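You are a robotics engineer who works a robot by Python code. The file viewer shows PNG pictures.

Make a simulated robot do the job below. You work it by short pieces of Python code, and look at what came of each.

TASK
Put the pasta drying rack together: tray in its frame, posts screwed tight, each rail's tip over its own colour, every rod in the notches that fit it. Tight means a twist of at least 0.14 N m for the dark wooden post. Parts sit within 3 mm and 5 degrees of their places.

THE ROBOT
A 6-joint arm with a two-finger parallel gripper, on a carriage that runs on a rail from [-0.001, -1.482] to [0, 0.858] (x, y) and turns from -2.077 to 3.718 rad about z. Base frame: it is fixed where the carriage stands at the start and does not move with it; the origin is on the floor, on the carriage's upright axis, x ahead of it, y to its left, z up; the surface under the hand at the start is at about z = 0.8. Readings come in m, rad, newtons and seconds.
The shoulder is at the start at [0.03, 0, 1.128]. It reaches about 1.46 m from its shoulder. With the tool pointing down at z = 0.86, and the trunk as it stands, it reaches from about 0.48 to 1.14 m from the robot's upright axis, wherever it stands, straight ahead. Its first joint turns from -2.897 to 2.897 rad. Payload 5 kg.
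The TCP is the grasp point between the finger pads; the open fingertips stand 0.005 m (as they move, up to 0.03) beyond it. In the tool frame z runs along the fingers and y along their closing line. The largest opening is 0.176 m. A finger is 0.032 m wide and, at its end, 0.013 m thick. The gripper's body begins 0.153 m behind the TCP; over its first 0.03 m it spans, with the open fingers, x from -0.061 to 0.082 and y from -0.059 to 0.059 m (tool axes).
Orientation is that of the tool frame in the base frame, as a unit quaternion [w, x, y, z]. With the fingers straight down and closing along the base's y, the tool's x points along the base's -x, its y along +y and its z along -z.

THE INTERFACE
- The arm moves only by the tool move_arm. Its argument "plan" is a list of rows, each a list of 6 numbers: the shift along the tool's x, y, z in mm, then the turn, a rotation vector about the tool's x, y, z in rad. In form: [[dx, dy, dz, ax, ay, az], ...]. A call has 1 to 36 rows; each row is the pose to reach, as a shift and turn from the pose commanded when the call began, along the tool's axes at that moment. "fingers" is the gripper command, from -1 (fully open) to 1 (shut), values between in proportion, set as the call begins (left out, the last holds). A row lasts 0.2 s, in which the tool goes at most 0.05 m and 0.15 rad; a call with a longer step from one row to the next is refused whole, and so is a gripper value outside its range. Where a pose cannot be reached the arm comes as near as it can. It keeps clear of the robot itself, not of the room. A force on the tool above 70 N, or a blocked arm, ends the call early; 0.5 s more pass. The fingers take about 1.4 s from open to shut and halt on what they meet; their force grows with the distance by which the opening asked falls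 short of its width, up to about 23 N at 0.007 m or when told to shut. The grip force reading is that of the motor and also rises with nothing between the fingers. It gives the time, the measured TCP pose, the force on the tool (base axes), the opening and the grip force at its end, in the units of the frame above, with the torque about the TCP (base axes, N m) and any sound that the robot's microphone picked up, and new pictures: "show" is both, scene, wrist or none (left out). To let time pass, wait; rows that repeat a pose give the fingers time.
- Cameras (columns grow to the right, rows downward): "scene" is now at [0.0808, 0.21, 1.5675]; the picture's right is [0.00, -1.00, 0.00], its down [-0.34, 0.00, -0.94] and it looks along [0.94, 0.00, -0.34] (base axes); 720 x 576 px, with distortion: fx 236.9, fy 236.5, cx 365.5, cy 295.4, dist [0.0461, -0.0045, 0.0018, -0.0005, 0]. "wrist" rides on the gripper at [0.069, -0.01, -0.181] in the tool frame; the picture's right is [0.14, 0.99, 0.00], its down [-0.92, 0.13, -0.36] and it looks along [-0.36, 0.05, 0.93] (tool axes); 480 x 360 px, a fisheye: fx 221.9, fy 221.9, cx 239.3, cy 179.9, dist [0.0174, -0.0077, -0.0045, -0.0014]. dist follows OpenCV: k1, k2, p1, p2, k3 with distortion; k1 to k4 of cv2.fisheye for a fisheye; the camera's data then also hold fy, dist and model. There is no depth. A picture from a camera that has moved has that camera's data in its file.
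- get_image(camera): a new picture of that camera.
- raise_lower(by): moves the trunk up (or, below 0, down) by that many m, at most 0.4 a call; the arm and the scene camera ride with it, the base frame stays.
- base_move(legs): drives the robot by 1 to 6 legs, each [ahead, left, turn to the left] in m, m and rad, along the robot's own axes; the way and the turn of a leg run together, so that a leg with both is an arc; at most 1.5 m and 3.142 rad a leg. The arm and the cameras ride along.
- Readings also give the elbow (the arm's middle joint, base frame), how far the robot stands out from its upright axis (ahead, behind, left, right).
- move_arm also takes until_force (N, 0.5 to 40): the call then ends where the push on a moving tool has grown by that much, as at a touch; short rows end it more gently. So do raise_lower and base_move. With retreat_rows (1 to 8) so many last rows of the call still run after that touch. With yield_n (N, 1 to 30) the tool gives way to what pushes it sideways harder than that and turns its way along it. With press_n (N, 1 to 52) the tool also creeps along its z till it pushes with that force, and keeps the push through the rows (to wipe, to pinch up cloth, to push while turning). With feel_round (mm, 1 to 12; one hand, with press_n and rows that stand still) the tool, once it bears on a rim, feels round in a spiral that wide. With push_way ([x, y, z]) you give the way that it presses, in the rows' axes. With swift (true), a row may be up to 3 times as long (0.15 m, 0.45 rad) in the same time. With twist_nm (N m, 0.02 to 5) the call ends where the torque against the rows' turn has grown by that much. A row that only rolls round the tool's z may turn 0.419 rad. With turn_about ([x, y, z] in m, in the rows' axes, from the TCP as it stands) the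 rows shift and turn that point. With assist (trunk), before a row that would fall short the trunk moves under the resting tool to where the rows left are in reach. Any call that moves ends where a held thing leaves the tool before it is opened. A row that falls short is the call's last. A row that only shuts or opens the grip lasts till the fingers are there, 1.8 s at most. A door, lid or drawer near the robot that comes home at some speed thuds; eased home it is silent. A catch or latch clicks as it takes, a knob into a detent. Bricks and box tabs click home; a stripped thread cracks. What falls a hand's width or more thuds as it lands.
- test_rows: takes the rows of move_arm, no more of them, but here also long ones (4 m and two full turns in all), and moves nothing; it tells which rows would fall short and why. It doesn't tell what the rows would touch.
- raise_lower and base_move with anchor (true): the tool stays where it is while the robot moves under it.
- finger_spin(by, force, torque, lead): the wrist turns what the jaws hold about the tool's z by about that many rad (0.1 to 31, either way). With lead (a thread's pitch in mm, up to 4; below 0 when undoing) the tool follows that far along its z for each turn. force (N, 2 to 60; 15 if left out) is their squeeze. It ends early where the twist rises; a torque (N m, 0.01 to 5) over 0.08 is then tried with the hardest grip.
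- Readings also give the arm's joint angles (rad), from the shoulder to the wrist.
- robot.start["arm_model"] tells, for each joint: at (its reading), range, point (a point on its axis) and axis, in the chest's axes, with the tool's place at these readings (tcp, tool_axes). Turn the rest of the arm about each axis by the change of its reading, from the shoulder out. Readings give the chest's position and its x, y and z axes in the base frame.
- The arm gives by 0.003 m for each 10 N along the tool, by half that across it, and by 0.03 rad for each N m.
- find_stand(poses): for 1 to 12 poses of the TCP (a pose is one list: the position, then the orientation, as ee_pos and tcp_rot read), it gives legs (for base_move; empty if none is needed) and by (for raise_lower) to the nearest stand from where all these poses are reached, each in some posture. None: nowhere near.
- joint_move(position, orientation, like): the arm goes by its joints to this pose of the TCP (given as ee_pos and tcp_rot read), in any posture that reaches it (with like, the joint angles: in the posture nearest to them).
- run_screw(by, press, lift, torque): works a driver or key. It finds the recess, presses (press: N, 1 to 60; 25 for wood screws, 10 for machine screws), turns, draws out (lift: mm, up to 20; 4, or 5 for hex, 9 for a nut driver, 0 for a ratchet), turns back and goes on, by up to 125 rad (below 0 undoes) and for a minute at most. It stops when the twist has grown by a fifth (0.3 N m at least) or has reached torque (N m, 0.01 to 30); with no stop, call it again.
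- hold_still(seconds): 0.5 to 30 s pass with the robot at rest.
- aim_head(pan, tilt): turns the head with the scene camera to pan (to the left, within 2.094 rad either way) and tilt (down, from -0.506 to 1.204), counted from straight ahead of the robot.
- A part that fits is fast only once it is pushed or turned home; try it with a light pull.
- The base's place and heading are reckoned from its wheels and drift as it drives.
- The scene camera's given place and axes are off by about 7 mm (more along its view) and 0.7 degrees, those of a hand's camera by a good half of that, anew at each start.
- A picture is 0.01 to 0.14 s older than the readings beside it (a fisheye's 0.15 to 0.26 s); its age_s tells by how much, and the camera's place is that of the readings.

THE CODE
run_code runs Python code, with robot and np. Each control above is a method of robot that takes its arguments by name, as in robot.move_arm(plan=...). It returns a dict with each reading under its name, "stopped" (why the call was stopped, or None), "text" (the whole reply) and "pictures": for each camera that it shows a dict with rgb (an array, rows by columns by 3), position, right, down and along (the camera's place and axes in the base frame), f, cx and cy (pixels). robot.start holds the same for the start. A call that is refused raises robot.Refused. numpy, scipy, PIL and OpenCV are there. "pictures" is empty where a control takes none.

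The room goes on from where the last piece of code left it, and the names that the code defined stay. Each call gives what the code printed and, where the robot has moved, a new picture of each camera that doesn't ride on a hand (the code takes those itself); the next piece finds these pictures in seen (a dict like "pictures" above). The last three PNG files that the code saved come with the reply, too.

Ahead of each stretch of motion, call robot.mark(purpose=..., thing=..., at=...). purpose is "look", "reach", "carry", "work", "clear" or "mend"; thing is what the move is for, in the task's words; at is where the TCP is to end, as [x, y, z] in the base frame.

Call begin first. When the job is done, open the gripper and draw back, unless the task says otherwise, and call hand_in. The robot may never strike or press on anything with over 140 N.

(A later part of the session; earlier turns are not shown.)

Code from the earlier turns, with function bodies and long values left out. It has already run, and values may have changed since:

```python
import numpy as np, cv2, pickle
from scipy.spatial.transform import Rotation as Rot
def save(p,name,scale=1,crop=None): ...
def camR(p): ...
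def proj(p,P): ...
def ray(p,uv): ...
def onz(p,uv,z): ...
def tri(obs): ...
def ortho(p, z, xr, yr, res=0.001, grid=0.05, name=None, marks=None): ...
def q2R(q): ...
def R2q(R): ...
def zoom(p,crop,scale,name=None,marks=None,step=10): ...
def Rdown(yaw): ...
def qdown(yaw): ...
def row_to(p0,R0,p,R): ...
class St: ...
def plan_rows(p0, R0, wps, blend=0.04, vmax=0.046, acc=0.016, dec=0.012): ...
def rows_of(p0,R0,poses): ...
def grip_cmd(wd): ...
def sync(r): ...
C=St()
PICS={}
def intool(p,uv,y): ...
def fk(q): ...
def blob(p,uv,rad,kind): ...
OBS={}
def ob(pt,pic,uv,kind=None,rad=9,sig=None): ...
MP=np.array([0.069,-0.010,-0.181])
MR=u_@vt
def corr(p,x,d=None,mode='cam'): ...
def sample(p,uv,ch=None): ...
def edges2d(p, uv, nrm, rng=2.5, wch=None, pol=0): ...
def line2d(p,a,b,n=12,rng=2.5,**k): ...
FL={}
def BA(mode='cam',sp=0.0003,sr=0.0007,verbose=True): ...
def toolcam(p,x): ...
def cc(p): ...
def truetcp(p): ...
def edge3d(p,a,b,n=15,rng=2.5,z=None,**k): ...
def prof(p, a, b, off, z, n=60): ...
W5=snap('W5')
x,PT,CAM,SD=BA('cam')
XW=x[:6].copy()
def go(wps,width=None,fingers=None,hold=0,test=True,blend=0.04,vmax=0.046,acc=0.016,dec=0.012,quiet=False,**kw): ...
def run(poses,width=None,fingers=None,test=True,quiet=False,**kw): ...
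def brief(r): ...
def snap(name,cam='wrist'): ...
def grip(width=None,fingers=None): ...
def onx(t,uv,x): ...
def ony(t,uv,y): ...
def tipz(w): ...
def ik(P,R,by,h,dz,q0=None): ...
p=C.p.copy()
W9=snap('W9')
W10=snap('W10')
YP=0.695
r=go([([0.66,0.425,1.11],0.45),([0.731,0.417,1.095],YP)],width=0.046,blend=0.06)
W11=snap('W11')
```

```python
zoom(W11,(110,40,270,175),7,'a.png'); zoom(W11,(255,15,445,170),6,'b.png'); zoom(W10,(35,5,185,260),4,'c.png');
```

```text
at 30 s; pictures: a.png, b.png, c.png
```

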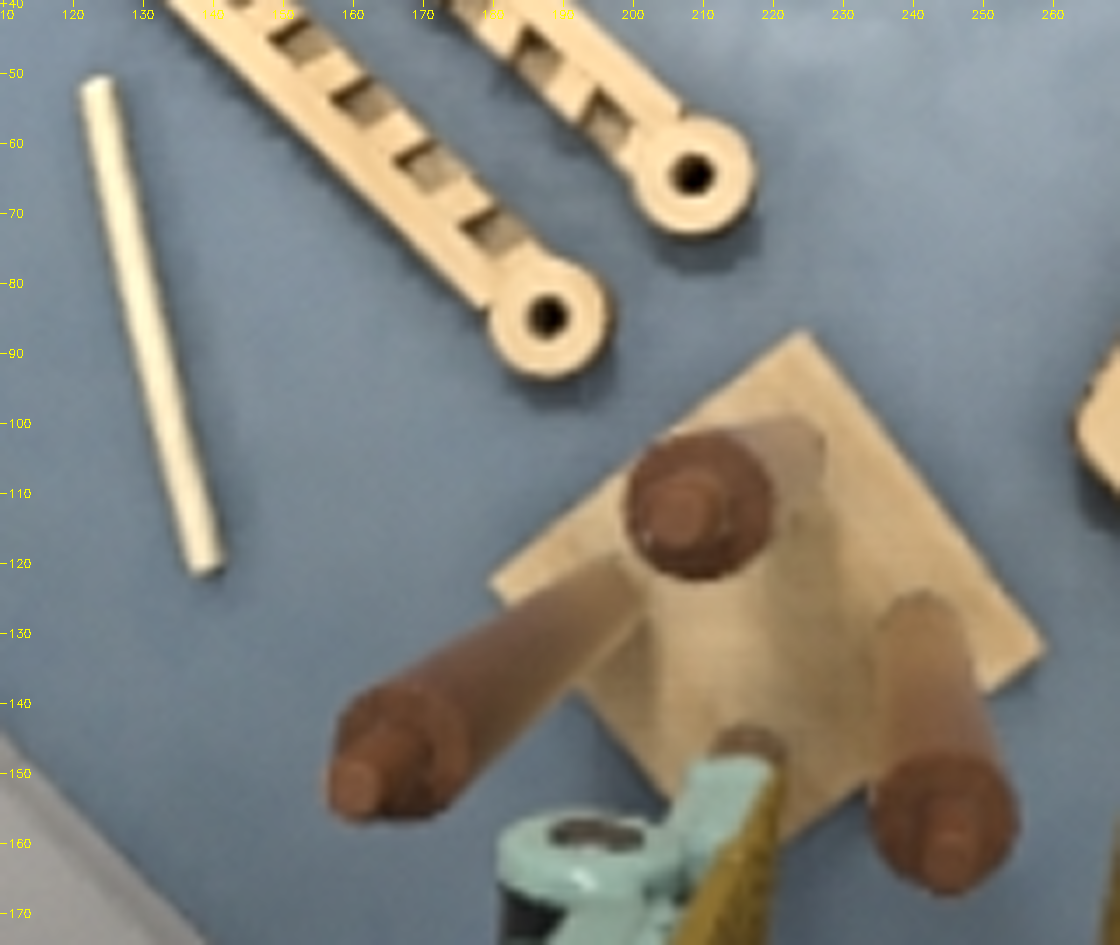

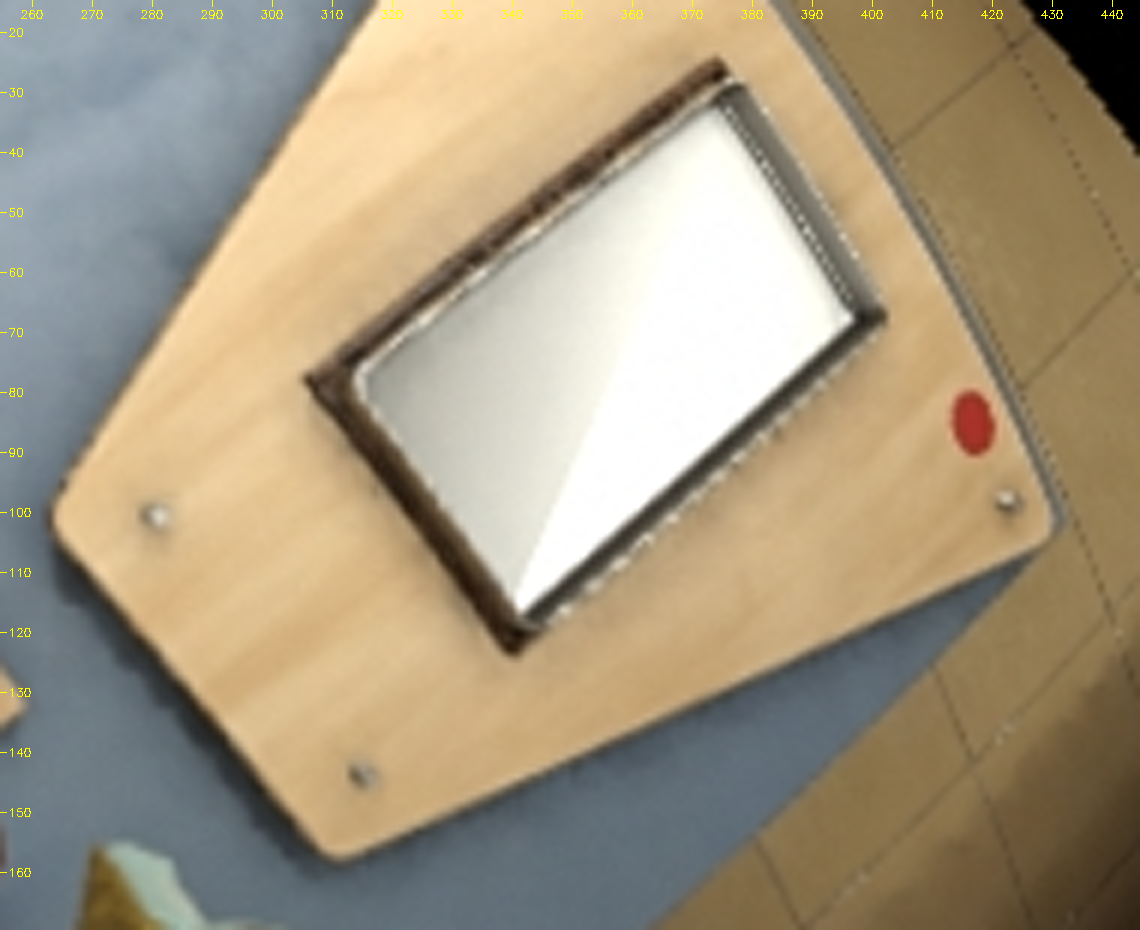

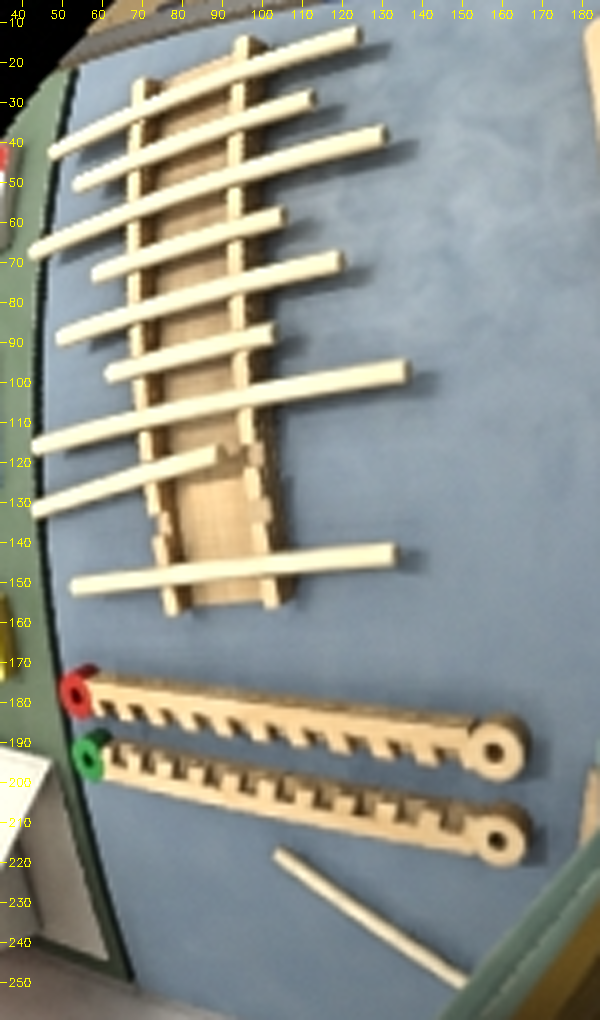

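```python
src6=r'''
from scipy.optimize import least_squares
from scipy.sparse import lil_matrix
def meanR(Rs,w):
    u,_,vt=np.linalg.svd(sum(a*R for a,R in zip(w,Rs))); return u@vt
def prior(p):
    t,R=truetcp(p)
    return (t+p['tcp'])/2, meanR([R,p['tR'],p['cR']],[1,1,1])
def mkcam(p,t,R,xw):
    q=dict(p); M=Rot.from_rotvec(xw[3:6]).as_matrix()@MR
    q['position']=t+R@(MP+MR.T@xw[:3]); q['right'],q['down'],q['along']=M@R.T
    q['f']=221.9*(1+xw[6]); q['fy']=q['f']; q['cx']=239.3+xw[7]*221.9; q['cy']=179.9+xw[8]*221.9
    q['dist']=np.array([0.0174+xw[9],-0.0077,-0.0045,-0.0014]); q['T']=t; q['TR']=R
    return q
def toolcam(p,xw=None): return mkcam(p,np.zeros(3),np.eye(3),XW if xw is None else xw)
def standT(s3): return Rot.from_euler('z',s3[2]).as_matrix(),np.array([s3[0],s3[1],s3[3]])
def BA2(pics=None,sp=0.0005,sr=0.0013,cons=None,show=True):
    pics=pics or sorted({k[1] for k in OBS if PICS[k[1]]['cam']=='wrist'})
    names=sorted({n for n,pc in OBS if sum((n,q) in OBS for q in pics)>=2}); fp=sorted({k[0] for k in FL})
    pri={pc:prior(PICS[pc]) for pc in pics}; cur=max(PICS[pc]['stand'] for pc in pics); ns=cur
    X0=np.array([tri([(mkcam(PICS[pc],*pri[pc],np.zeros(10)),OBS[(n,pc)][0]) for pc in pics if (n,pc) in OBS])[0] for n in names])
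    n1=10+4*ns; n2=n1+6*len(pics); n0=n2+1+len(fp)
    idx={pc:[i for i,n in enumerate(names) if (n,pc) in OBS] for pc in pics}
    UV={pc:np.array([OBS[(names[i],pc)][0] for i in idx[pc]]) for pc in pics}; SG={pc:np.array([OBS[(names[i],pc)][1] for i in idx[pc]])[:,None] for pc in pics}
    def cams(x):
        out={}
        for i,pc in enumerate(pics):
            d=x[n1+6*i:n1+6*i+6]; t=pri[pc][0]+d[:3]; R=Rot.from_rotvec(d[3:]).as_matrix()@pri[pc][1]; st=PICS[pc]['stand']
            if st<cur: Rs,ts=standT(x[10+4*st:14+4*st]); t=Rs@t+ts; R=Rs@R
            out[pc]=mkcam(PICS[pc],t,R,x[:10])
        return out
    def f(x):
        cs=cams(x); X=x[n0:].reshape(-1,3); res=[]
        for pc in pics: res.append(((proj(cs[pc],X[idx[pc]])-UV[pc])/SG[pc]).ravel())
        t=toolcam(PICS[pics[0]],x[:10])
        for (pc,side,kind),e in FL.items():
            d=ray(t,e); P=t['position']+d*((side*PICS[pc]['w']/2-t['position'][1])/d[:,1])[:,None]
            if kind=='tip': res.append((P[:,2]-x[n2+1+fp.index(pc)])/0.0006/np.sqrt(len(e)))
            else: res.append((P[:,0]+x[n2])/0.0004/np.sqrt(len(e)))
        res+= [x[:3]/0.003,x[3:6]/0.005,x[6:10]/np.array([0.003,0.003,0.003,0.003]),(x[10:n1].reshape(-1,4)/np.array([0.002,0.005,0.01,0.001])).ravel(),(x[n1:n2].reshape(-1,6)/np.r_[[sp]*3,[sr]*3]).ravel(),[(x[n2]-0.0153)/0.0007,(x[n2+1+fp.index('W0')]-0.004)/0.0007]]
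        for grp in SAMEZ:
            z=np.array([X[names.index(n),2] for n in grp if n in names]); res.append((z-z.mean())/0.0002)
        return np.concatenate(res)
    o=least_squares(f,np.r_[np.zeros(n2),0.015,[0.01]*len(fp),X0.ravel()],x_scale=0.001,loss='soft_l1',max_nfev=40)
    sd=np.sqrt(np.diag(np.linalg.inv(o.jac.T@o.jac))); x=o.x
    cs=cams(x); PTs=dict(zip(names,x[n0:].reshape(-1,3)))
    print('cost',o.cost,'n',len(o.fun)-len(x)); print('wrist',x[:10]); print('   sd',sd[:10]); print('stands',x[10:n1],'pad',x[n2:n0])
    for pc in pics:
        e=proj(cs[pc],x[n0:].reshape(-1,3)[idx[pc]])-UV[pc]
        bad=[(names[i],np.round(v,1).tolist()) for i,v,s_ in zip(idx[pc],e,SG[pc]) if np.linalg.norm(v)>3*s_[0]]
        if show or bad: print(pc,'true-cmd',(cs[pc]['T']-PICS[pc]['cp'])*1000,Rot.from_matrix(cs[pc]['TR']@PICS[pc]['cR'].T).as_rotvec()*1000,bad)
    return x[:10],PTs,cs,dict(zip(names,sd[n0:].reshape(-1,3)))
'''
open('lib.py','a').write(src6); exec(src6)
SAMEZ=[['red','green'],['sFL','sFR','sNL','sNR'],['hNL','hNR','hFL','hFR'],['A','B','C','D'],['rh','gh','rt','gt']]
for k in list(OBS):
    if k[0] in ('fNL','fNR','fFL','fFR'): del OBS[k]
def auto(pc,names,cam=None):
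    cam=cam or mkcam(PICS[pc],*prior(PICS[pc]),XW)
    for n in names:
        uv=proj(cam,PT[n]); dist=np.linalg.norm(PT[n]-cam['position'])
        kind={'red':'red','green':'green'}.get(n,'bright' if n[0]=='s' else 'dark')
        rad=int({'red':0.019,'green':0.019,'bright':0.006,'dark':0.009}[kind]/dist*230)+1
        if kind in('dark','bright'):
            im=PICS[pc]['rgb'].astype(float); f=cv2.GaussianBlur(im[...,2] if kind=='bright' else -im.mean(-1),(0,0),0.8)
            u,v=int(round(uv[0])),int(round(uv[1])); sub=f[v-2:v+3,u-2:u+3]; j=np.unravel_index(sub.argmax(),sub.shape); uv0=np.array([u-2+j[1],v-2+j[0]])
        else: uv0=uv
        b=blob(PICS[pc],uv0,rad,kind); print(n,pc,np.round(uv,1),np.round(b-uv,2))
        OBS[(n,pc)]=(b,0.15 if kind in('red','green') else 0.3)
XW=np.r_[XW,0,0,0,0]
for pc in ['W6','W7','W8']: auto(pc,['red','green','sNR'])
for pc in ['W9','W10']: auto(pc,['red','green','sNR','rh','gh'])
auto('W11',['red','rh','gh'])
ob('rt','W10',(53.3,178));ob('gt','W10',(56.3,194))
ob('hNR','W11',(224.2,86.3));ob('hNL','W11',(259.3,132.3));ob('hFR','W11',(179,122.7));ob('hFR','S0',(339.5,410))
ob('A','W11',(245.2,162.3));ob('B','W11',(207.2,112.7));ob('D','W11',(160.2,152.3))
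ob('sFR','W11',(281,100.6));ob('sFL','W11',(315.9,144));ob('sNL','W11',(423.2,97.8));ob('sNL','W0',(306.4,77.2));ob('sNL','W1',(175.5,0.5),sig=0.8)
ob('tFL','W11',(241.7,262.5),sig=0.7)
zoom(W5,(415,70,445,95),16,'a.png');
XW,PT,CAM,SD=BA2()
for n in PT: print(n,PT[n],SD[n])
```

```text
red W6 [410.7  69.1] [1.48 0.4 ]
green W6 [193.9  14.9] [1.68 0.19]
sNR W6 [153.6  15.2] [1.37 0.  ]
red W7 [410.9  67.6] [1.38 1.34]
green W7 [194.3  12.8] [0.97 1.23]
sNR W7 [154.   13.1] [0.44 0.98]
red W8 [411.9  65.3] [1.12 1.15]
green W8 [190.8   9.6] [1.44 0.98]
sNR W8 [149.8  10.3] [1.11 0.25]
red W9 [336.8  42.4] [0.59 0.85]
green W9 [214.6  19.2] [-0.37  0.79]
sNR W9 [194.  18.] [-0.21  1.01]
rh W9 [158.8 192.1] [0.05 1.42]
gh W9 [159.7 214.2] [0.14 1.44]
red W10 [336.9  42.9] [0.07 0.97]
green W10 [214.8  19.2] [-0.58  0.88]
sNR W10 [194.2  17.9] [-0.3   0.99]
rh W10 [158.3 191.8] [-0.28  0.96]
gh W10 [159.1 213.8] [-0.32  0.91]
red W11 [417.1  83.7] [-0.35  1.36]
rh W11 [208.7  62.9] [-0.16  1.62]
gh W11 [188.   83.3] [-0.15  1.52]
cost 47.67707908787831 n 263
wrist [-0.0041  0.0003  0.0059  0.0022  0.0002 -0.0072 -0.0012 -0.0002  0.0003 -0.0007]
   sd [0.0003 0.0008 0.0009 0.0025 0.0026 0.0016 0.0021 0.0023 0.0022 0.0018]
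stands [ 0.0001 -0.0004 -0.0009  0.0001] pad [0.0145 0.0039 0.0149]
W0 true-cmd [ 0.6156 -0.9707 -0.2171] [ 0.9964 -2.6528 -1.0129] []
W1 true-cmd [-0.8934 -0.3695 -0.3589] [-5.1817  3.4643 -1.5625] []
W10 true-cmd [ 0.1034  0.0475 -0.8176] [2.1252 0.5969 3.6006] []
W11 true-cmd [ 0.567  -1.0739  0.1581] [3.4361 0.5596 1.757 ] []
W2 true-cmd [ 0.4492 -0.0864  1.1149] [-1.4118  5.8519 -2.562 ] []
W3 true-cmd [-0.5138 -0.8621 -1.0015] [ 0.255  -1.4762 -1.412 ] []
W4 true-cmd [ 0.6041 -0.5153 -3.2674] [ 1.7844  0.8614 -1.2003] []
W5 true-cmd [ 2.0585  0.7537 -0.3013] [-1.1839 -1.0214 -2.6193] []
W6 true-cmd [ 1.0223 -0.0471 -0.9353] [-1.7502  0.4052 -5.2844] []
W7 true-cmd [ 0.4506 -0.6959 -1.1909] [-3.0534 -0.0679 -1.1007] []
W8 true-cmd [ 1.2367 -0.4046 -0.5526] [ 0.9636 -1.5859 -2.0433] []
W9 true-cmd [ 0.4664 -1.5993 -1.9354] [ 2.658   0.9813 -2.2064] []
A [0.7306 0.4183 1.0442] [0.0007 0.0007 0.0014]
B [0.7237 0.353  1.0442] [0.0008 0.0008 0.0014]
C [0.7959 0.4123 1.0442] [0.0013 0.001  0.0014]
D [0.7904 0.3465 1.0442] [0.0009 0.0008 0.0014]
gh [0.7455 0.2743 0.8192] [0.0008 0.0009 0.0015]
green [0.3161 0.3601 0.8248] [0.0012 0.0009 0.0014]
gt [ 0.7433 -0.0541  0.8192] [0.0017 0.0027 0.0015]
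hFL [0.8262 0.437  0.8085] [0.0009 0.0011 0.0017]
hNL [0.7069 0.4474 0.8085] [0.0008 0.0008 0.0017]
hNR [0.6958 0.3276 0.8085] [0.0009 0.001  0.0017]
red [0.316  0.6039 0.8247] [0.0013 0.001  0.0014]
rh [0.6874 0.2739 0.8192] [0.0008 0.0009 0.0015]
rt [ 0.6949 -0.0543  0.8192] [0.0017 0.0029 0.0015]
sFL [0.632  0.5391 0.836 ] [0.0009 0.0007 0.0014]
sFR [0.6317 0.4226 0.8361] [0.0009 0.0008 0.0014]
sNL [0.3207 0.6391 0.836 ] [0.0017 0.0014 0.0014]
sNR [0.3196 0.3231 0.836 ] [0.0013 0.001  0.0014]
tFL [0.9769 0.6891 0.8017] [0.0036 0.0017 0.0039]
at 30 s; pictures: a.png
```

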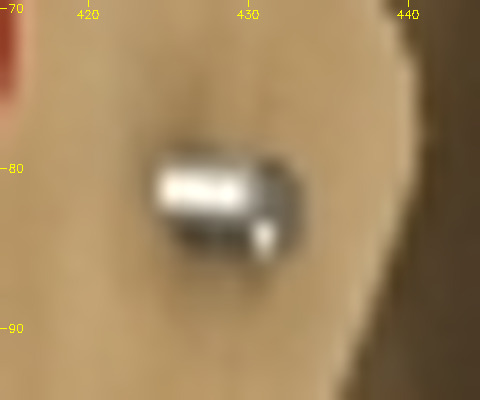

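```python
def circ(cam,c,z,r,ang=(0,360),n=36,rng=2.0,fixr=False,**k):
    c=np.array(c[:2],float)
    for it in range(3):
        a=np.radians(np.linspace(ang[0],ang[1],n,endpoint=False)); U=np.stack([np.cos(a),np.sin(a),0*a],-1)
        P=np.r_[c,z]+r*U; uv=proj(cam,P); T=proj(cam,P+1e-4*np.stack([-np.sin(a),np.cos(a),0*a],-1))-uv; T/=np.linalg.norm(T,axis=1)[:,None]
        nr=np.stack([-T[:,1],T[:,0]],-1); nr*=np.sign(((proj(cam,P+1e-4*U)-uv)*nr).sum(1))[:,None]
        e,m=edges2d(cam,uv,nr,rng,**k); Q=onz(cam,e[m>5],z)[:,:2]
        o=least_squares(lambda v:(np.linalg.norm(Q-v[:2],axis=1)-(r if fixr else v[2]))/0.0003,np.r_[c,r],loss='cauchy',x_scale=0.001); c=o.x[:2]; r=r if fixr else o.x[2]
    return c,r,len(Q),np.median(np.abs(o.fun))*0.3
print(tri([(CAM['W0'],(185.3,262.3)),(CAM['W1'],(223.5,265)),(CAM['W11'],(244.5,156.7))]))
print(tri([(CAM['W0'],(155.3,255.8)),(CAM['W1'],(192.7,279.3)),(CAM['W11'],(209.5,111.8))]))
for n in 'ABD': print(n,circ(CAM['W11'],PT[n],1.024,0.01))
a=ortho(CAM['W11'],1.024,(0.70,0.81),(0.32,0.44),res=0.0002,grid=0.01); b=ortho(CAM['W11'],0.8085,(0.70,0.81),(0.32,0.44),res=0.0002,grid=0.01)
save(np.hstack([a,b]),'a.png')
a=ortho(CAM['W2'],0.8085,(0.69,0.84),(0.32,0.46),res=0.00025,grid=0.01,marks=[PT[n] for n in 'ABCD']);b=ortho(CAM['W1'],0.8085,(0.69,0.84),(0.32,0.46),res=0.00025,grid=0.01,marks=[PT[n] for n in 'ABCD'])
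save(np.hstack([a,b]),'b.png')
```

```text
(array([0.7309, 0.4181, 1.0194]), [array([0.24, 0.25]), array([-0.06, -0.09]), array([-0.18, -0.52])])
(array([0.7246, 0.3525, 1.0193]), [array([ 0.66, -0.38]), array([-0.13,  0.75]), array([-0.34, -0.34])])
A (array([0.7305, 0.4179]), np.float64(0.01219621901129623), 36, np.float64(0.1442494233280271))
B (array([0.7242, 0.3533]), np.float64(0.011992790206660187), 36, np.float64(0.1031142119046853))
D (array([0.7888, 0.3469]), np.float64(0.012169310730173608), 31, np.float64(0.1697639679978727))
at 30 s; pictures: a.png, b.png
```

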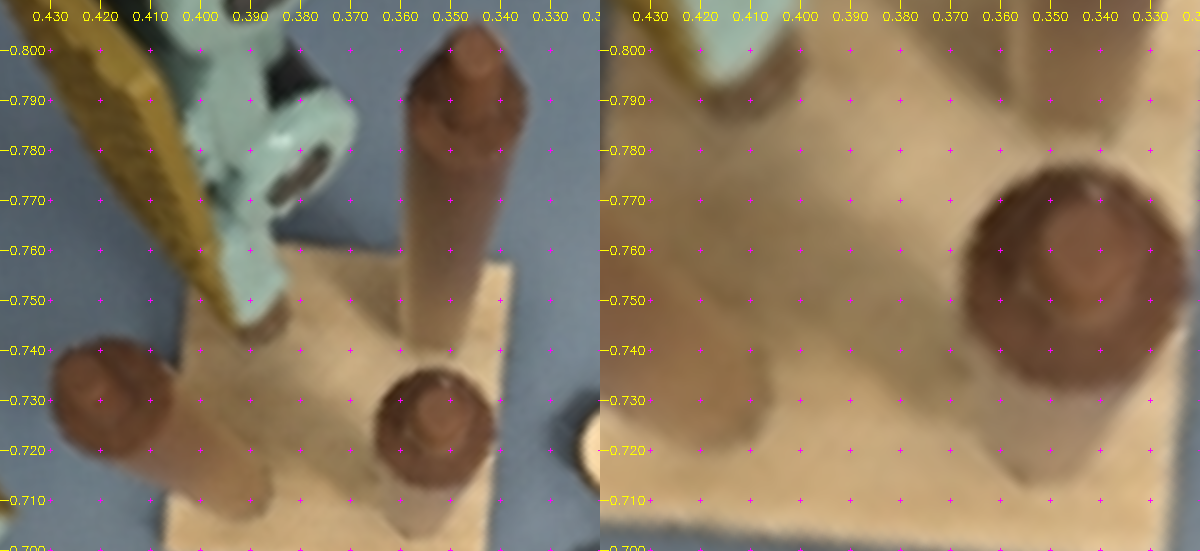

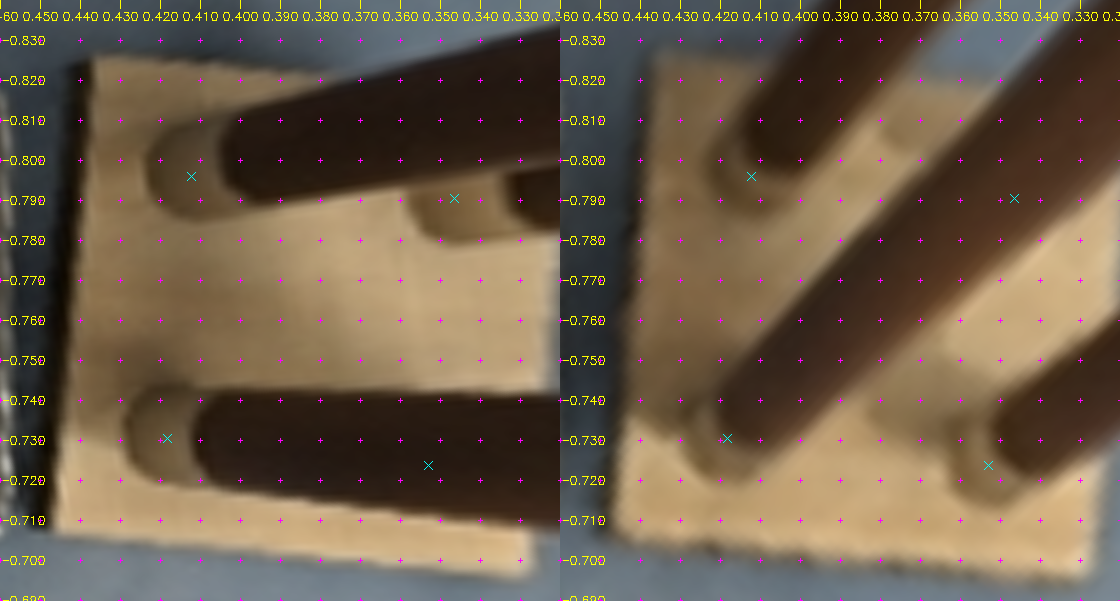

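```python
r=go([([0.7305,0.4190,0.985],YP)])
r=grip(fingers=1)
W12=snap('W12'); save(W12,'a.png',2)
```

```text
6 rows t 31.4 pos [0.7312, 0.4185, 0.9833] yaw 0.6979 zaxis [-0.0002  0.0063] F [-0.7, 1.1, 0.3] T [0.01, 0.01, 0.02] w 0.0457 gf 0.1 
t 32.3 pos [0.7313, 0.4184, 0.9831] yaw 0.6979 zaxis [-0.0002  0.0063] F [-0.5, 0.2, 0.2] T [0.02, 0.01, -0.01] w 0.0249 gf 22.3 
   > mean force: [-0.06, 0.03, -0.02]
at 32 s; pictures: scene, a.png
```

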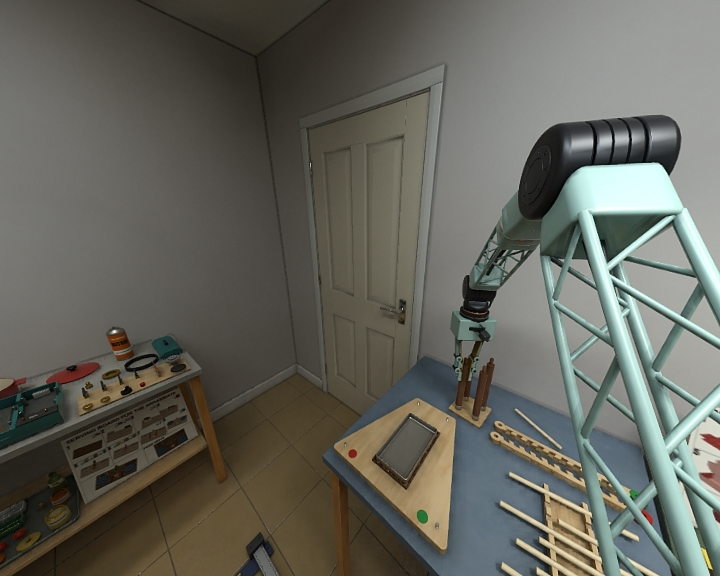

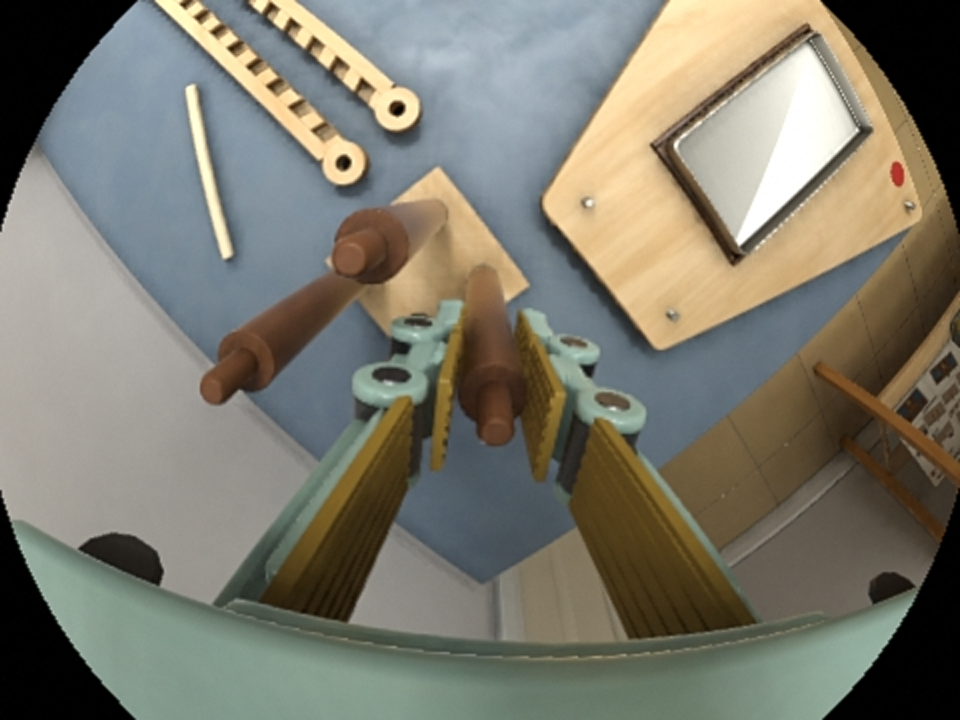

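```python
robot.mark(purpose='carry',thing='post',at=[0.320,0.639,1.012])
r=go([(C.p+[0,0,0.045],YP)],vmax=0.008,acc=0.008,dec=0.008,until_force=10)
W13=snap('W13'); 
a=zoom(W12,(200,100,290,235),6); b=zoom(W13,(200,100,290,235),6); save(np.hstack([a,b]),'a.png')
```

```text
7 rows t 34.6 pos [0.7305, 0.4205, 1.0295] yaw 0.6979 zaxis [-0.0002  0.0063] F [0.2, 0.6, -1.2] T [0.01, -0.01, 0.01] w 0.0249 gf 22.5
at 35 s; pictures: scene, a.png
```

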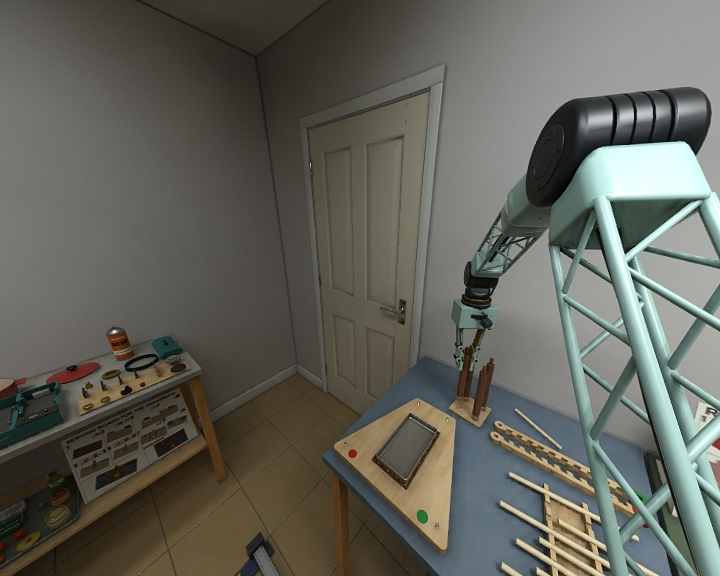

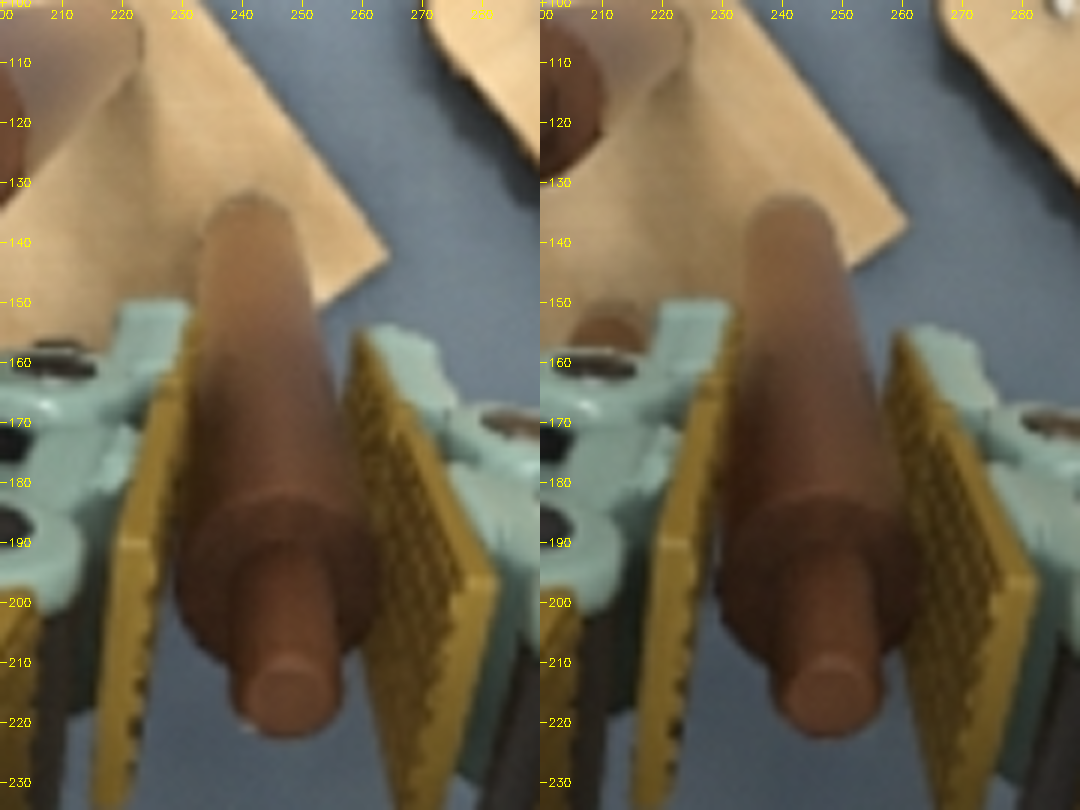

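```python
def post_in_hand(p,zs,zb):
    t=toolcam(p)
    top=circ(t,[0,0],zs,0.012,ang=(60,150),n=16,fixr=True); top2=circ(t,[0,0],zs,0.012,n=48)
    bot=circ(t,[0,0],zb,0.012,ang=(-85,85),n=24,fixr=True,rng=2.5)
    pin=circ(t,top2[0],zs-0.0235,0.005,ang=(80,280),n=24)
    print('shoulder',top2,'\npin',pin,'\nbottom',bot); return top2[0],bot[0]
post_in_hand(W13,-0.0355,0.1755)
sNL=PT['sNL']
r=go([([0.70,0.435,1.065],YP),([0.40,0.595,1.06],YP),([sNL[0]+0.021,sNL[1]-0.010,1.03],YP)],blend=[0.03,0.06])
W14=snap('W14'); save(W14,'a.png',2); zoom(W14,(205,100,305,180),10,'b.png')
post_in_hand(W14,-0.0355,0.1755)
```

```text
shoulder (array([-0.001 ,  0.0004]), np.float64(0.012102540855501876), 42, np.float64(0.2701667098718667)) 
pin (array([-0.0007,  0.0006]), np.float64(0.0058925691657765854), 24, np.float64(0.07235358215434409)) 
bottom (array([ 0.    , -0.0007]), 0.012, 24, np.float64(0.11254238583210345))
14 rows t 37.8 pos [0.339, 0.6285, 1.0301] yaw 0.6979 zaxis [0.0017 0.007 ] F [-0.7, 0.7, -0.5] T [0.01, -0.01, 0.01] w 0.0249 gf 23.2 
shoulder (array([-0.0006,  0.0006]), np.float64(0.012211366390119754), 45, np.float64(0.18558373348885432)) 
pin (array([-0.0015,  0.0013]), np.float64(0.004954014500051699), 24, np.float64(0.06808020308137712)) 
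bottom (array([ 0.    , -0.0008]), 0.012, 24, np.float64(0.1402010948997126))
at 38 s; pictures: scene, a.png, b.png
```

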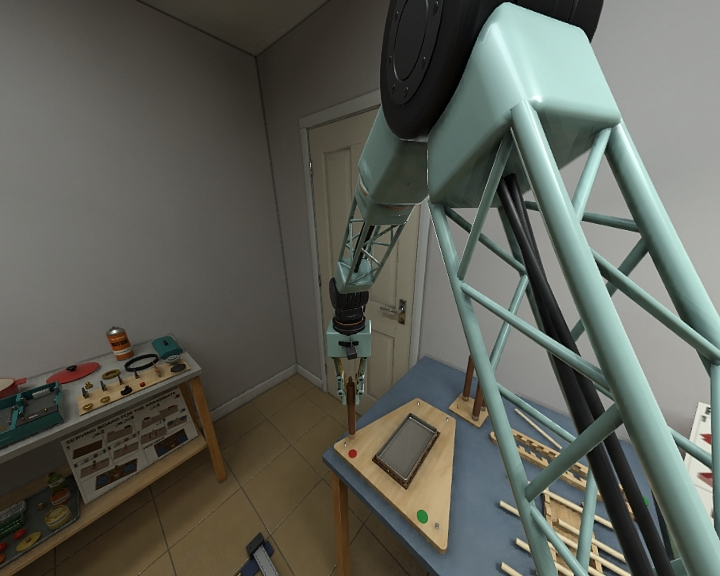

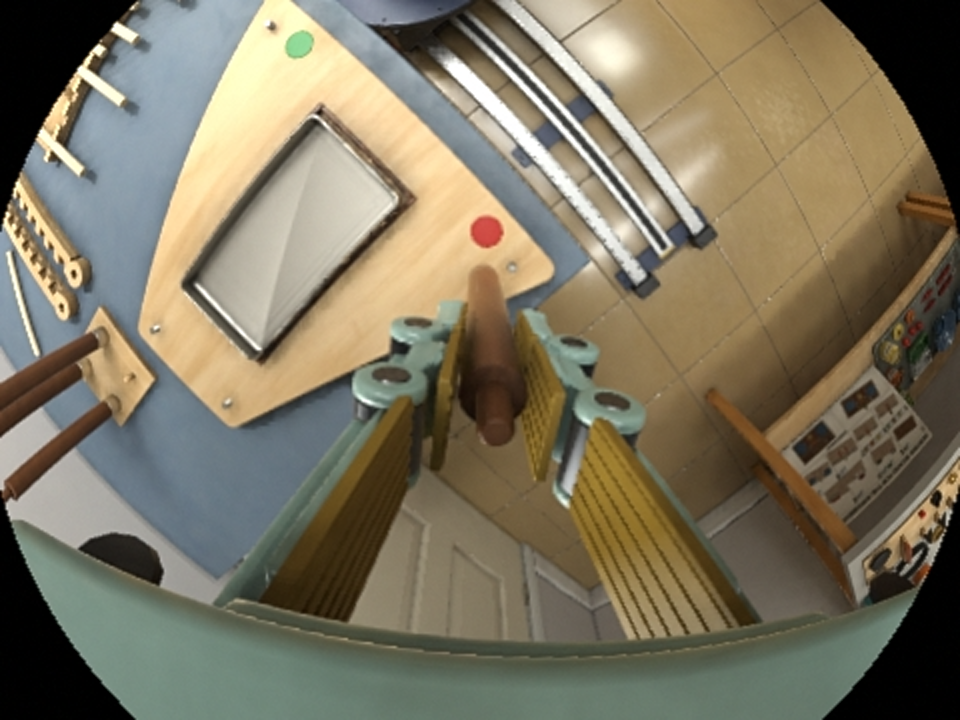

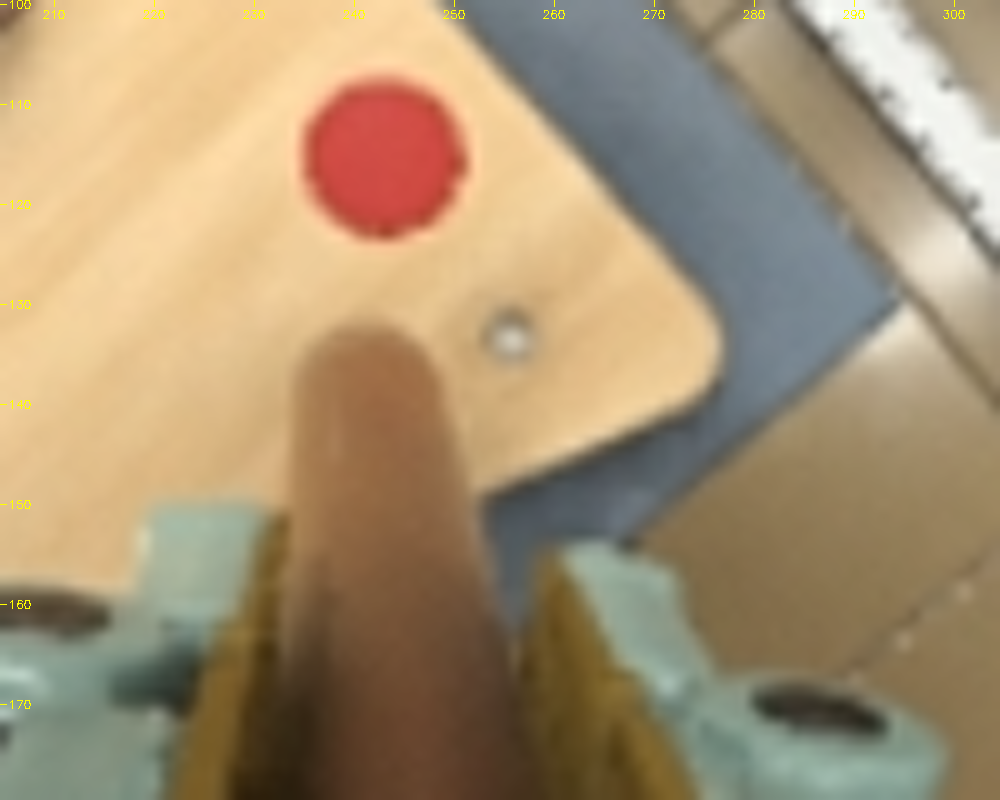

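```python
auto('W12',['red','rh','gh','sFR']); auto('W13',['red','rh','gh','sFR']); auto('W14',['red','green','sNL'])
XW,PT,CAM,SD=BA2()
for n in ['sNL','sNR','sFL','sFR','red','green']: print(n,PT[n],SD[n])
t=toolcam(W14); c=CAM['W14']
zt=(c['TR'].T@(PT['sNL']-c['T'])); print('stud in tool (map)',zt,'(image)',onz(t,OBS[('sNL','W14')][0],zt[2]))
post_in_hand(W14,-0.0355,0.1755)
for k in ['W10','W11','W12','W13','W14']: print(k,PICS[k]['tR'][:2,2],truetcp(PICS[k])[1][:2,2],CAM[k]['TR'][:2,2],fk(PICS[k]['q'])[:2,2])
```

```text
red W12 [448.1  86.6] [ 0.18 -0.01]
rh W12 [197.7  53.4] [0.42 0.39]
gh W12 [170.7  80.5] [0.55 0.46]
sFR W12 [294.1 100.5] [0.31 0.43]
red W13 [433.7  84.9] [0.78 0.34]
rh W13 [201.5  57.9] [0.42 0.58]
gh W13 [177.5  81.7] [0.45 0.62]
sFR W13 [286.4  99.4] [0.85 0.81]
red W14 [241.4 116.1] [ 1.55 -0.68]
green W14 [147.5  22.9] [ 1.68 -1.05]
sNL W14 [253.5 133.9] [ 2.24 -0.32]
cost 54.81769739471891 n 285
wrist [-0.004  -0.0007  0.0058  0.0012 -0.0006 -0.0058 -0.0027  0.0007 -0.0003  0.0007]
   sd [0.0003 0.0008 0.0009 0.0023 0.0025 0.0013 0.0022 0.0022 0.002  0.0017]
stands [-0.0005 -0.0008 -0.0004 -0.    ] pad [0.0134 0.0039 0.0148]
W0 true-cmd [-0.3187 -0.9944 -0.2152] [ 1.5433 -2.9264 -0.6526] []
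W1 true-cmd [-1.7241 -0.4976 -0.3969] [-5.5241  3.2928 -0.9607] []
W10 true-cmd [-0.2769  0.0316 -0.7833] [2.0971 1.2851 3.7357] []
W11 true-cmd [ 0.5783 -0.6426  0.3609] [4.5144 1.0579 1.9747] []
W12 true-cmd [ 0.9204 -0.3646 -0.8127] [3.3249 0.6617 1.0707] []
W13 true-cmd [ 0.0292  0.8226 -0.6308] [ 2.8987 -0.3882  1.6597] []
W14 true-cmd [-1.5788 -0.2297  0.845 ] [ 4.0153 -1.5626  2.9165] []
W2 true-cmd [-0.4461 -0.1253  0.7619] [-1.1347  6.3234 -1.9634] []
W3 true-cmd [-1.4359 -0.8077 -1.2892] [ 0.3163 -1.4558 -0.9693] []
W4 true-cmd [-0.3428 -0.5597 -3.4961] [ 1.8291  0.8756 -0.721 ] []
W5 true-cmd [ 1.1248  0.5197 -0.5028] [-1.2612 -1.0298 -2.0929] []
W6 true-cmd [ 0.0793 -0.3015 -1.151 ] [-1.8325  0.3538 -4.7753] []
W7 true-cmd [-0.4911 -0.936  -1.4108] [-3.1474 -0.0998 -0.5703] []
W8 true-cmd [ 0.2957 -0.6386 -0.7748] [ 0.8741 -1.6213 -1.5041] []
W9 true-cmd [-0.2389 -1.6468 -1.9145] [ 2.8115  0.8655 -1.8976] []
sNL [0.3176 0.6401 0.8349] [0.0013 0.0008 0.0013]
sNR [0.3174 0.3221 0.8349] [0.0011 0.0009 0.0013]
sFL [0.6305 0.5396 0.8349] [0.0008 0.0006 0.0013]
sFR [0.6305 0.4226 0.835 ] [0.0007 0.0006 0.0012]
red [0.3134 0.6038 0.8237] [0.0012 0.0006 0.0013]
green [0.3137 0.3593 0.8237] [0.001  0.0008 0.0013]
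stud in tool (map) [0.0107 0.0226 0.196 ] (image) [0.0106 0.0229 0.196 ]
shoulder (array([0.0006, 0.0006]), np.float64(0.01220692389996287), 45, np.float64(0.18693503026574224)) 
pin (array([-0.0003,  0.0013]), np.float64(0.004952679464128206), 24, np.float64(0.06816831022349314)) 
bottom (array([ 0.0013, -0.001 ]), 0.012, 24, np.float64(0.1289779230575815))
W10 [-0.     0.004] [-0.0017  0.0005] [-0.0013  0.0021] [0.0026 0.0035]
W11 [-0.0002  0.0063] [-0.0008  0.0038] [-0.0011  0.0045] [0.0017 0.0056]
W12 [-0.0002  0.0063] [-0.0012  0.0037] [-0.0007  0.0033] [0.0005 0.0051]
W13 [-0.0002  0.0063] [-0.0006  0.005 ] [0.0004 0.0029] [0.0006 0.0054]
W14 [0.0017 0.007 ] [0.001  0.0054] [0.0016 0.004 ] [0.0044 0.0039]
at 38 s; pictures: none, as the robot has not moved
```

```python
d=CAM['W14']['TR']@np.array([0.0093,0.0239,0]); d[2]=0
C.R=Rot.from_rotvec([0.0045,-0.0005,0]).as_matrix()@Rdown(YP)
p=C.p+d+[0,0.0007,0]; print(p)
r=go([(p+[0,0,-0.005],YP),(p+[0,0,-0.015],YP)],blend=0.006,acc=0.008,dec=0.006)
r=go([(p+[0,0,-0.035],YP)],vmax=0.002,acc=0.002,dec=0.002,until_force=3)
W15=snap('W15'); zoom(W15,(205,100,305,180),10,'b.png'); print(C.p)
```

```text
[0.3192 0.6421 1.03  ]
5 rows t 39.2 pos [0.3168, 0.6404, 1.014] yaw 0.6979 zaxis [-0.0044  0.0005] F [-0.5, 0.1, -1.2] T [0.0, -0.01, 0.0] w 0.0249 gf 23.0 
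11 rows t 40.5 pos [0.3179, 0.6422, 1.0121] yaw 0.6979 zaxis [-0.0038 -0.0014] F [-0.2, 0.5, -0.2] T [-0.04, 0.0, 0.02] w 0.0249 gf 22.3 stopped
   > stopped in row 4: the force on the tool changed by as much as was asked; the commanded pose now lies on the row's line, as far along as the tool got
[0.3192 0.6421 1.0133]
at 40 s; pictures: scene, b.png
```

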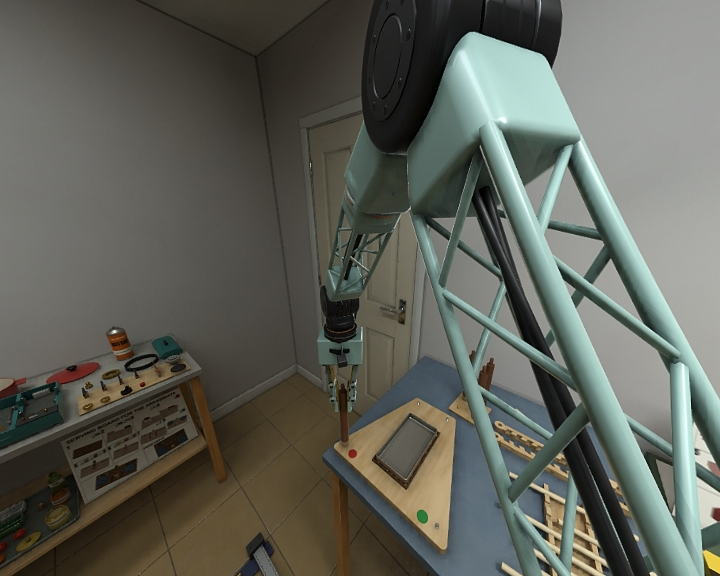

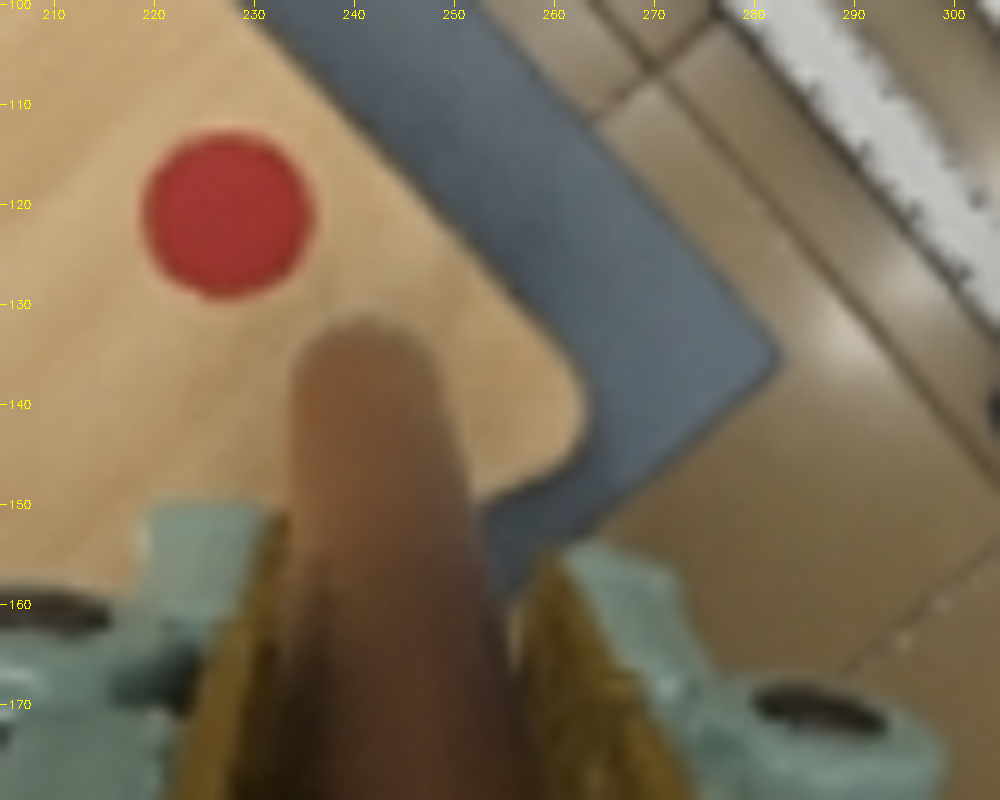

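```python
def localize(pc,xw=None,sp=0.0006,sr=0.0015,verbose=True):
    p=PICS[pc]; t0,R0=prior(p); ns=[n for n,q in OBS if q==pc and n in PT]
    def cam(d): return mkcam(p,t0+d[:3],Rot.from_rotvec(d[3:]).as_matrix()@R0,XW)
    def f(d): return np.r_[((proj(cam(d),np.array([PT[n] for n in ns]))-np.array([OBS[(n,pc)][0] for n in ns]))/np.array([OBS[(n,pc)][1] for n in ns])[:,None]).ravel(),d[:3]/sp,d[3:]/sr]
    o=least_squares(f,np.zeros(6),x_scale=0.001,loss='soft_l1'); c=cam(o.x); CAM[pc]=c
    if verbose: print(pc,'T',c['T'],'true-cmd',(c['T']-p['cp'])*1000,Rot.from_matrix(c['TR']@p['cR'].T).as_rotvec()*1000,'cost %.1f'%o.cost)
    return c
def intool(c,P): return c['TR'].T@(np.array(P)-c['T'])
auto('W15',['red','green']); c=localize('W15'); print('stud in tool',intool(c,PT['sNL']))
post_in_hand(W15,-0.0355,0.1755)
S15=snap('S15','scene'); zoom(S15,(320,370,375,470),10,'a.png');
```

```text
red W15 [227.8 120.1] [-0.47  1.03]
green W15 [132.   25.2] [-0.53  0.78]
W15 T [0.3169 0.6417 1.0117] true-cmd [-2.2859 -0.443  -1.5789] [-1.0559  3.4515  0.8353] cost 2.5
stud in tool [-0.0001 -0.0019  0.1768]
shoulder (array([0.    , 0.0007]), np.float64(0.011976622076567292), 43, np.float64(0.2630481692820451)) 
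pin (array([-0.0006,  0.0015]), np.float64(0.0047851242020616755), 24, np.float64(0.0847553020387067)) 
bottom (array([ 0.0021, -0.0012]), 0.012, 24, np.float64(0.1960797133992668))
at 40 s; pictures: a.png
```

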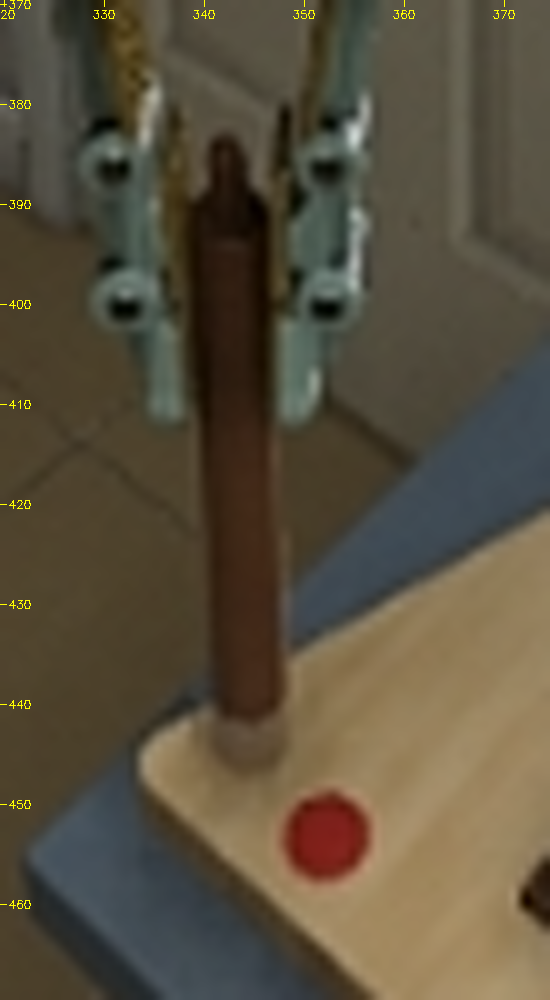

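```python
robot.mark(purpose='work',thing='post',at=[0.318,0.641,1.0])
r=robot.move_arm(plan=[[0]*6]*2,press_n=8,feel_round=3); C.r=r; brief(r)
W16=snap('W16'); auto('W16',['red','green']); c=localize('W16'); print('stud in tool',intool(c,PT['sNL'])); post_in_hand(W16,-0.0355,0.1755)
zoom(W16,(205,100,305,230),8,'b.png');
```

```text
t 57.5 pos [0.3182, 0.6385, 1.0077] yaw 0.6871 zaxis [-0.0038 -0.0013] F [-0.5, -0.5, 7.6] T [-0.03, 0.06, 0.01] w 0.0249 gf 22.7 
   > mean force: [-0.07, -0.21, 6.77]
   > the tool went since the first touch: [-0.0003, -0.0026, -0.0035]
red W16 [228.9 121.6] [-0.49  0.07]
green W16 [131.5  26.1] [ 0.26 -0.97]
W16 T [0.318  0.6394 1.0083] true-cmd [-1.2101 -2.7106 -5.0158] [0.8935 2.3989 1.9681] cost 5.6
stud in tool [-0.0004  0.0004  0.1734]
shoulder (array([-0.0008,  0.0002]), np.float64(0.012401298487151503), 38, np.float64(0.2277606859543806)) 
pin (array([-0.0017,  0.0006]), np.float64(0.00512320559740294), 24, np.float64(0.09683207825686437)) 
bottom (array([0.0006, 0.001 ]), 0.012, 24, np.float64(0.1436120974993467))
at 58 s; pictures: scene, b.png
```

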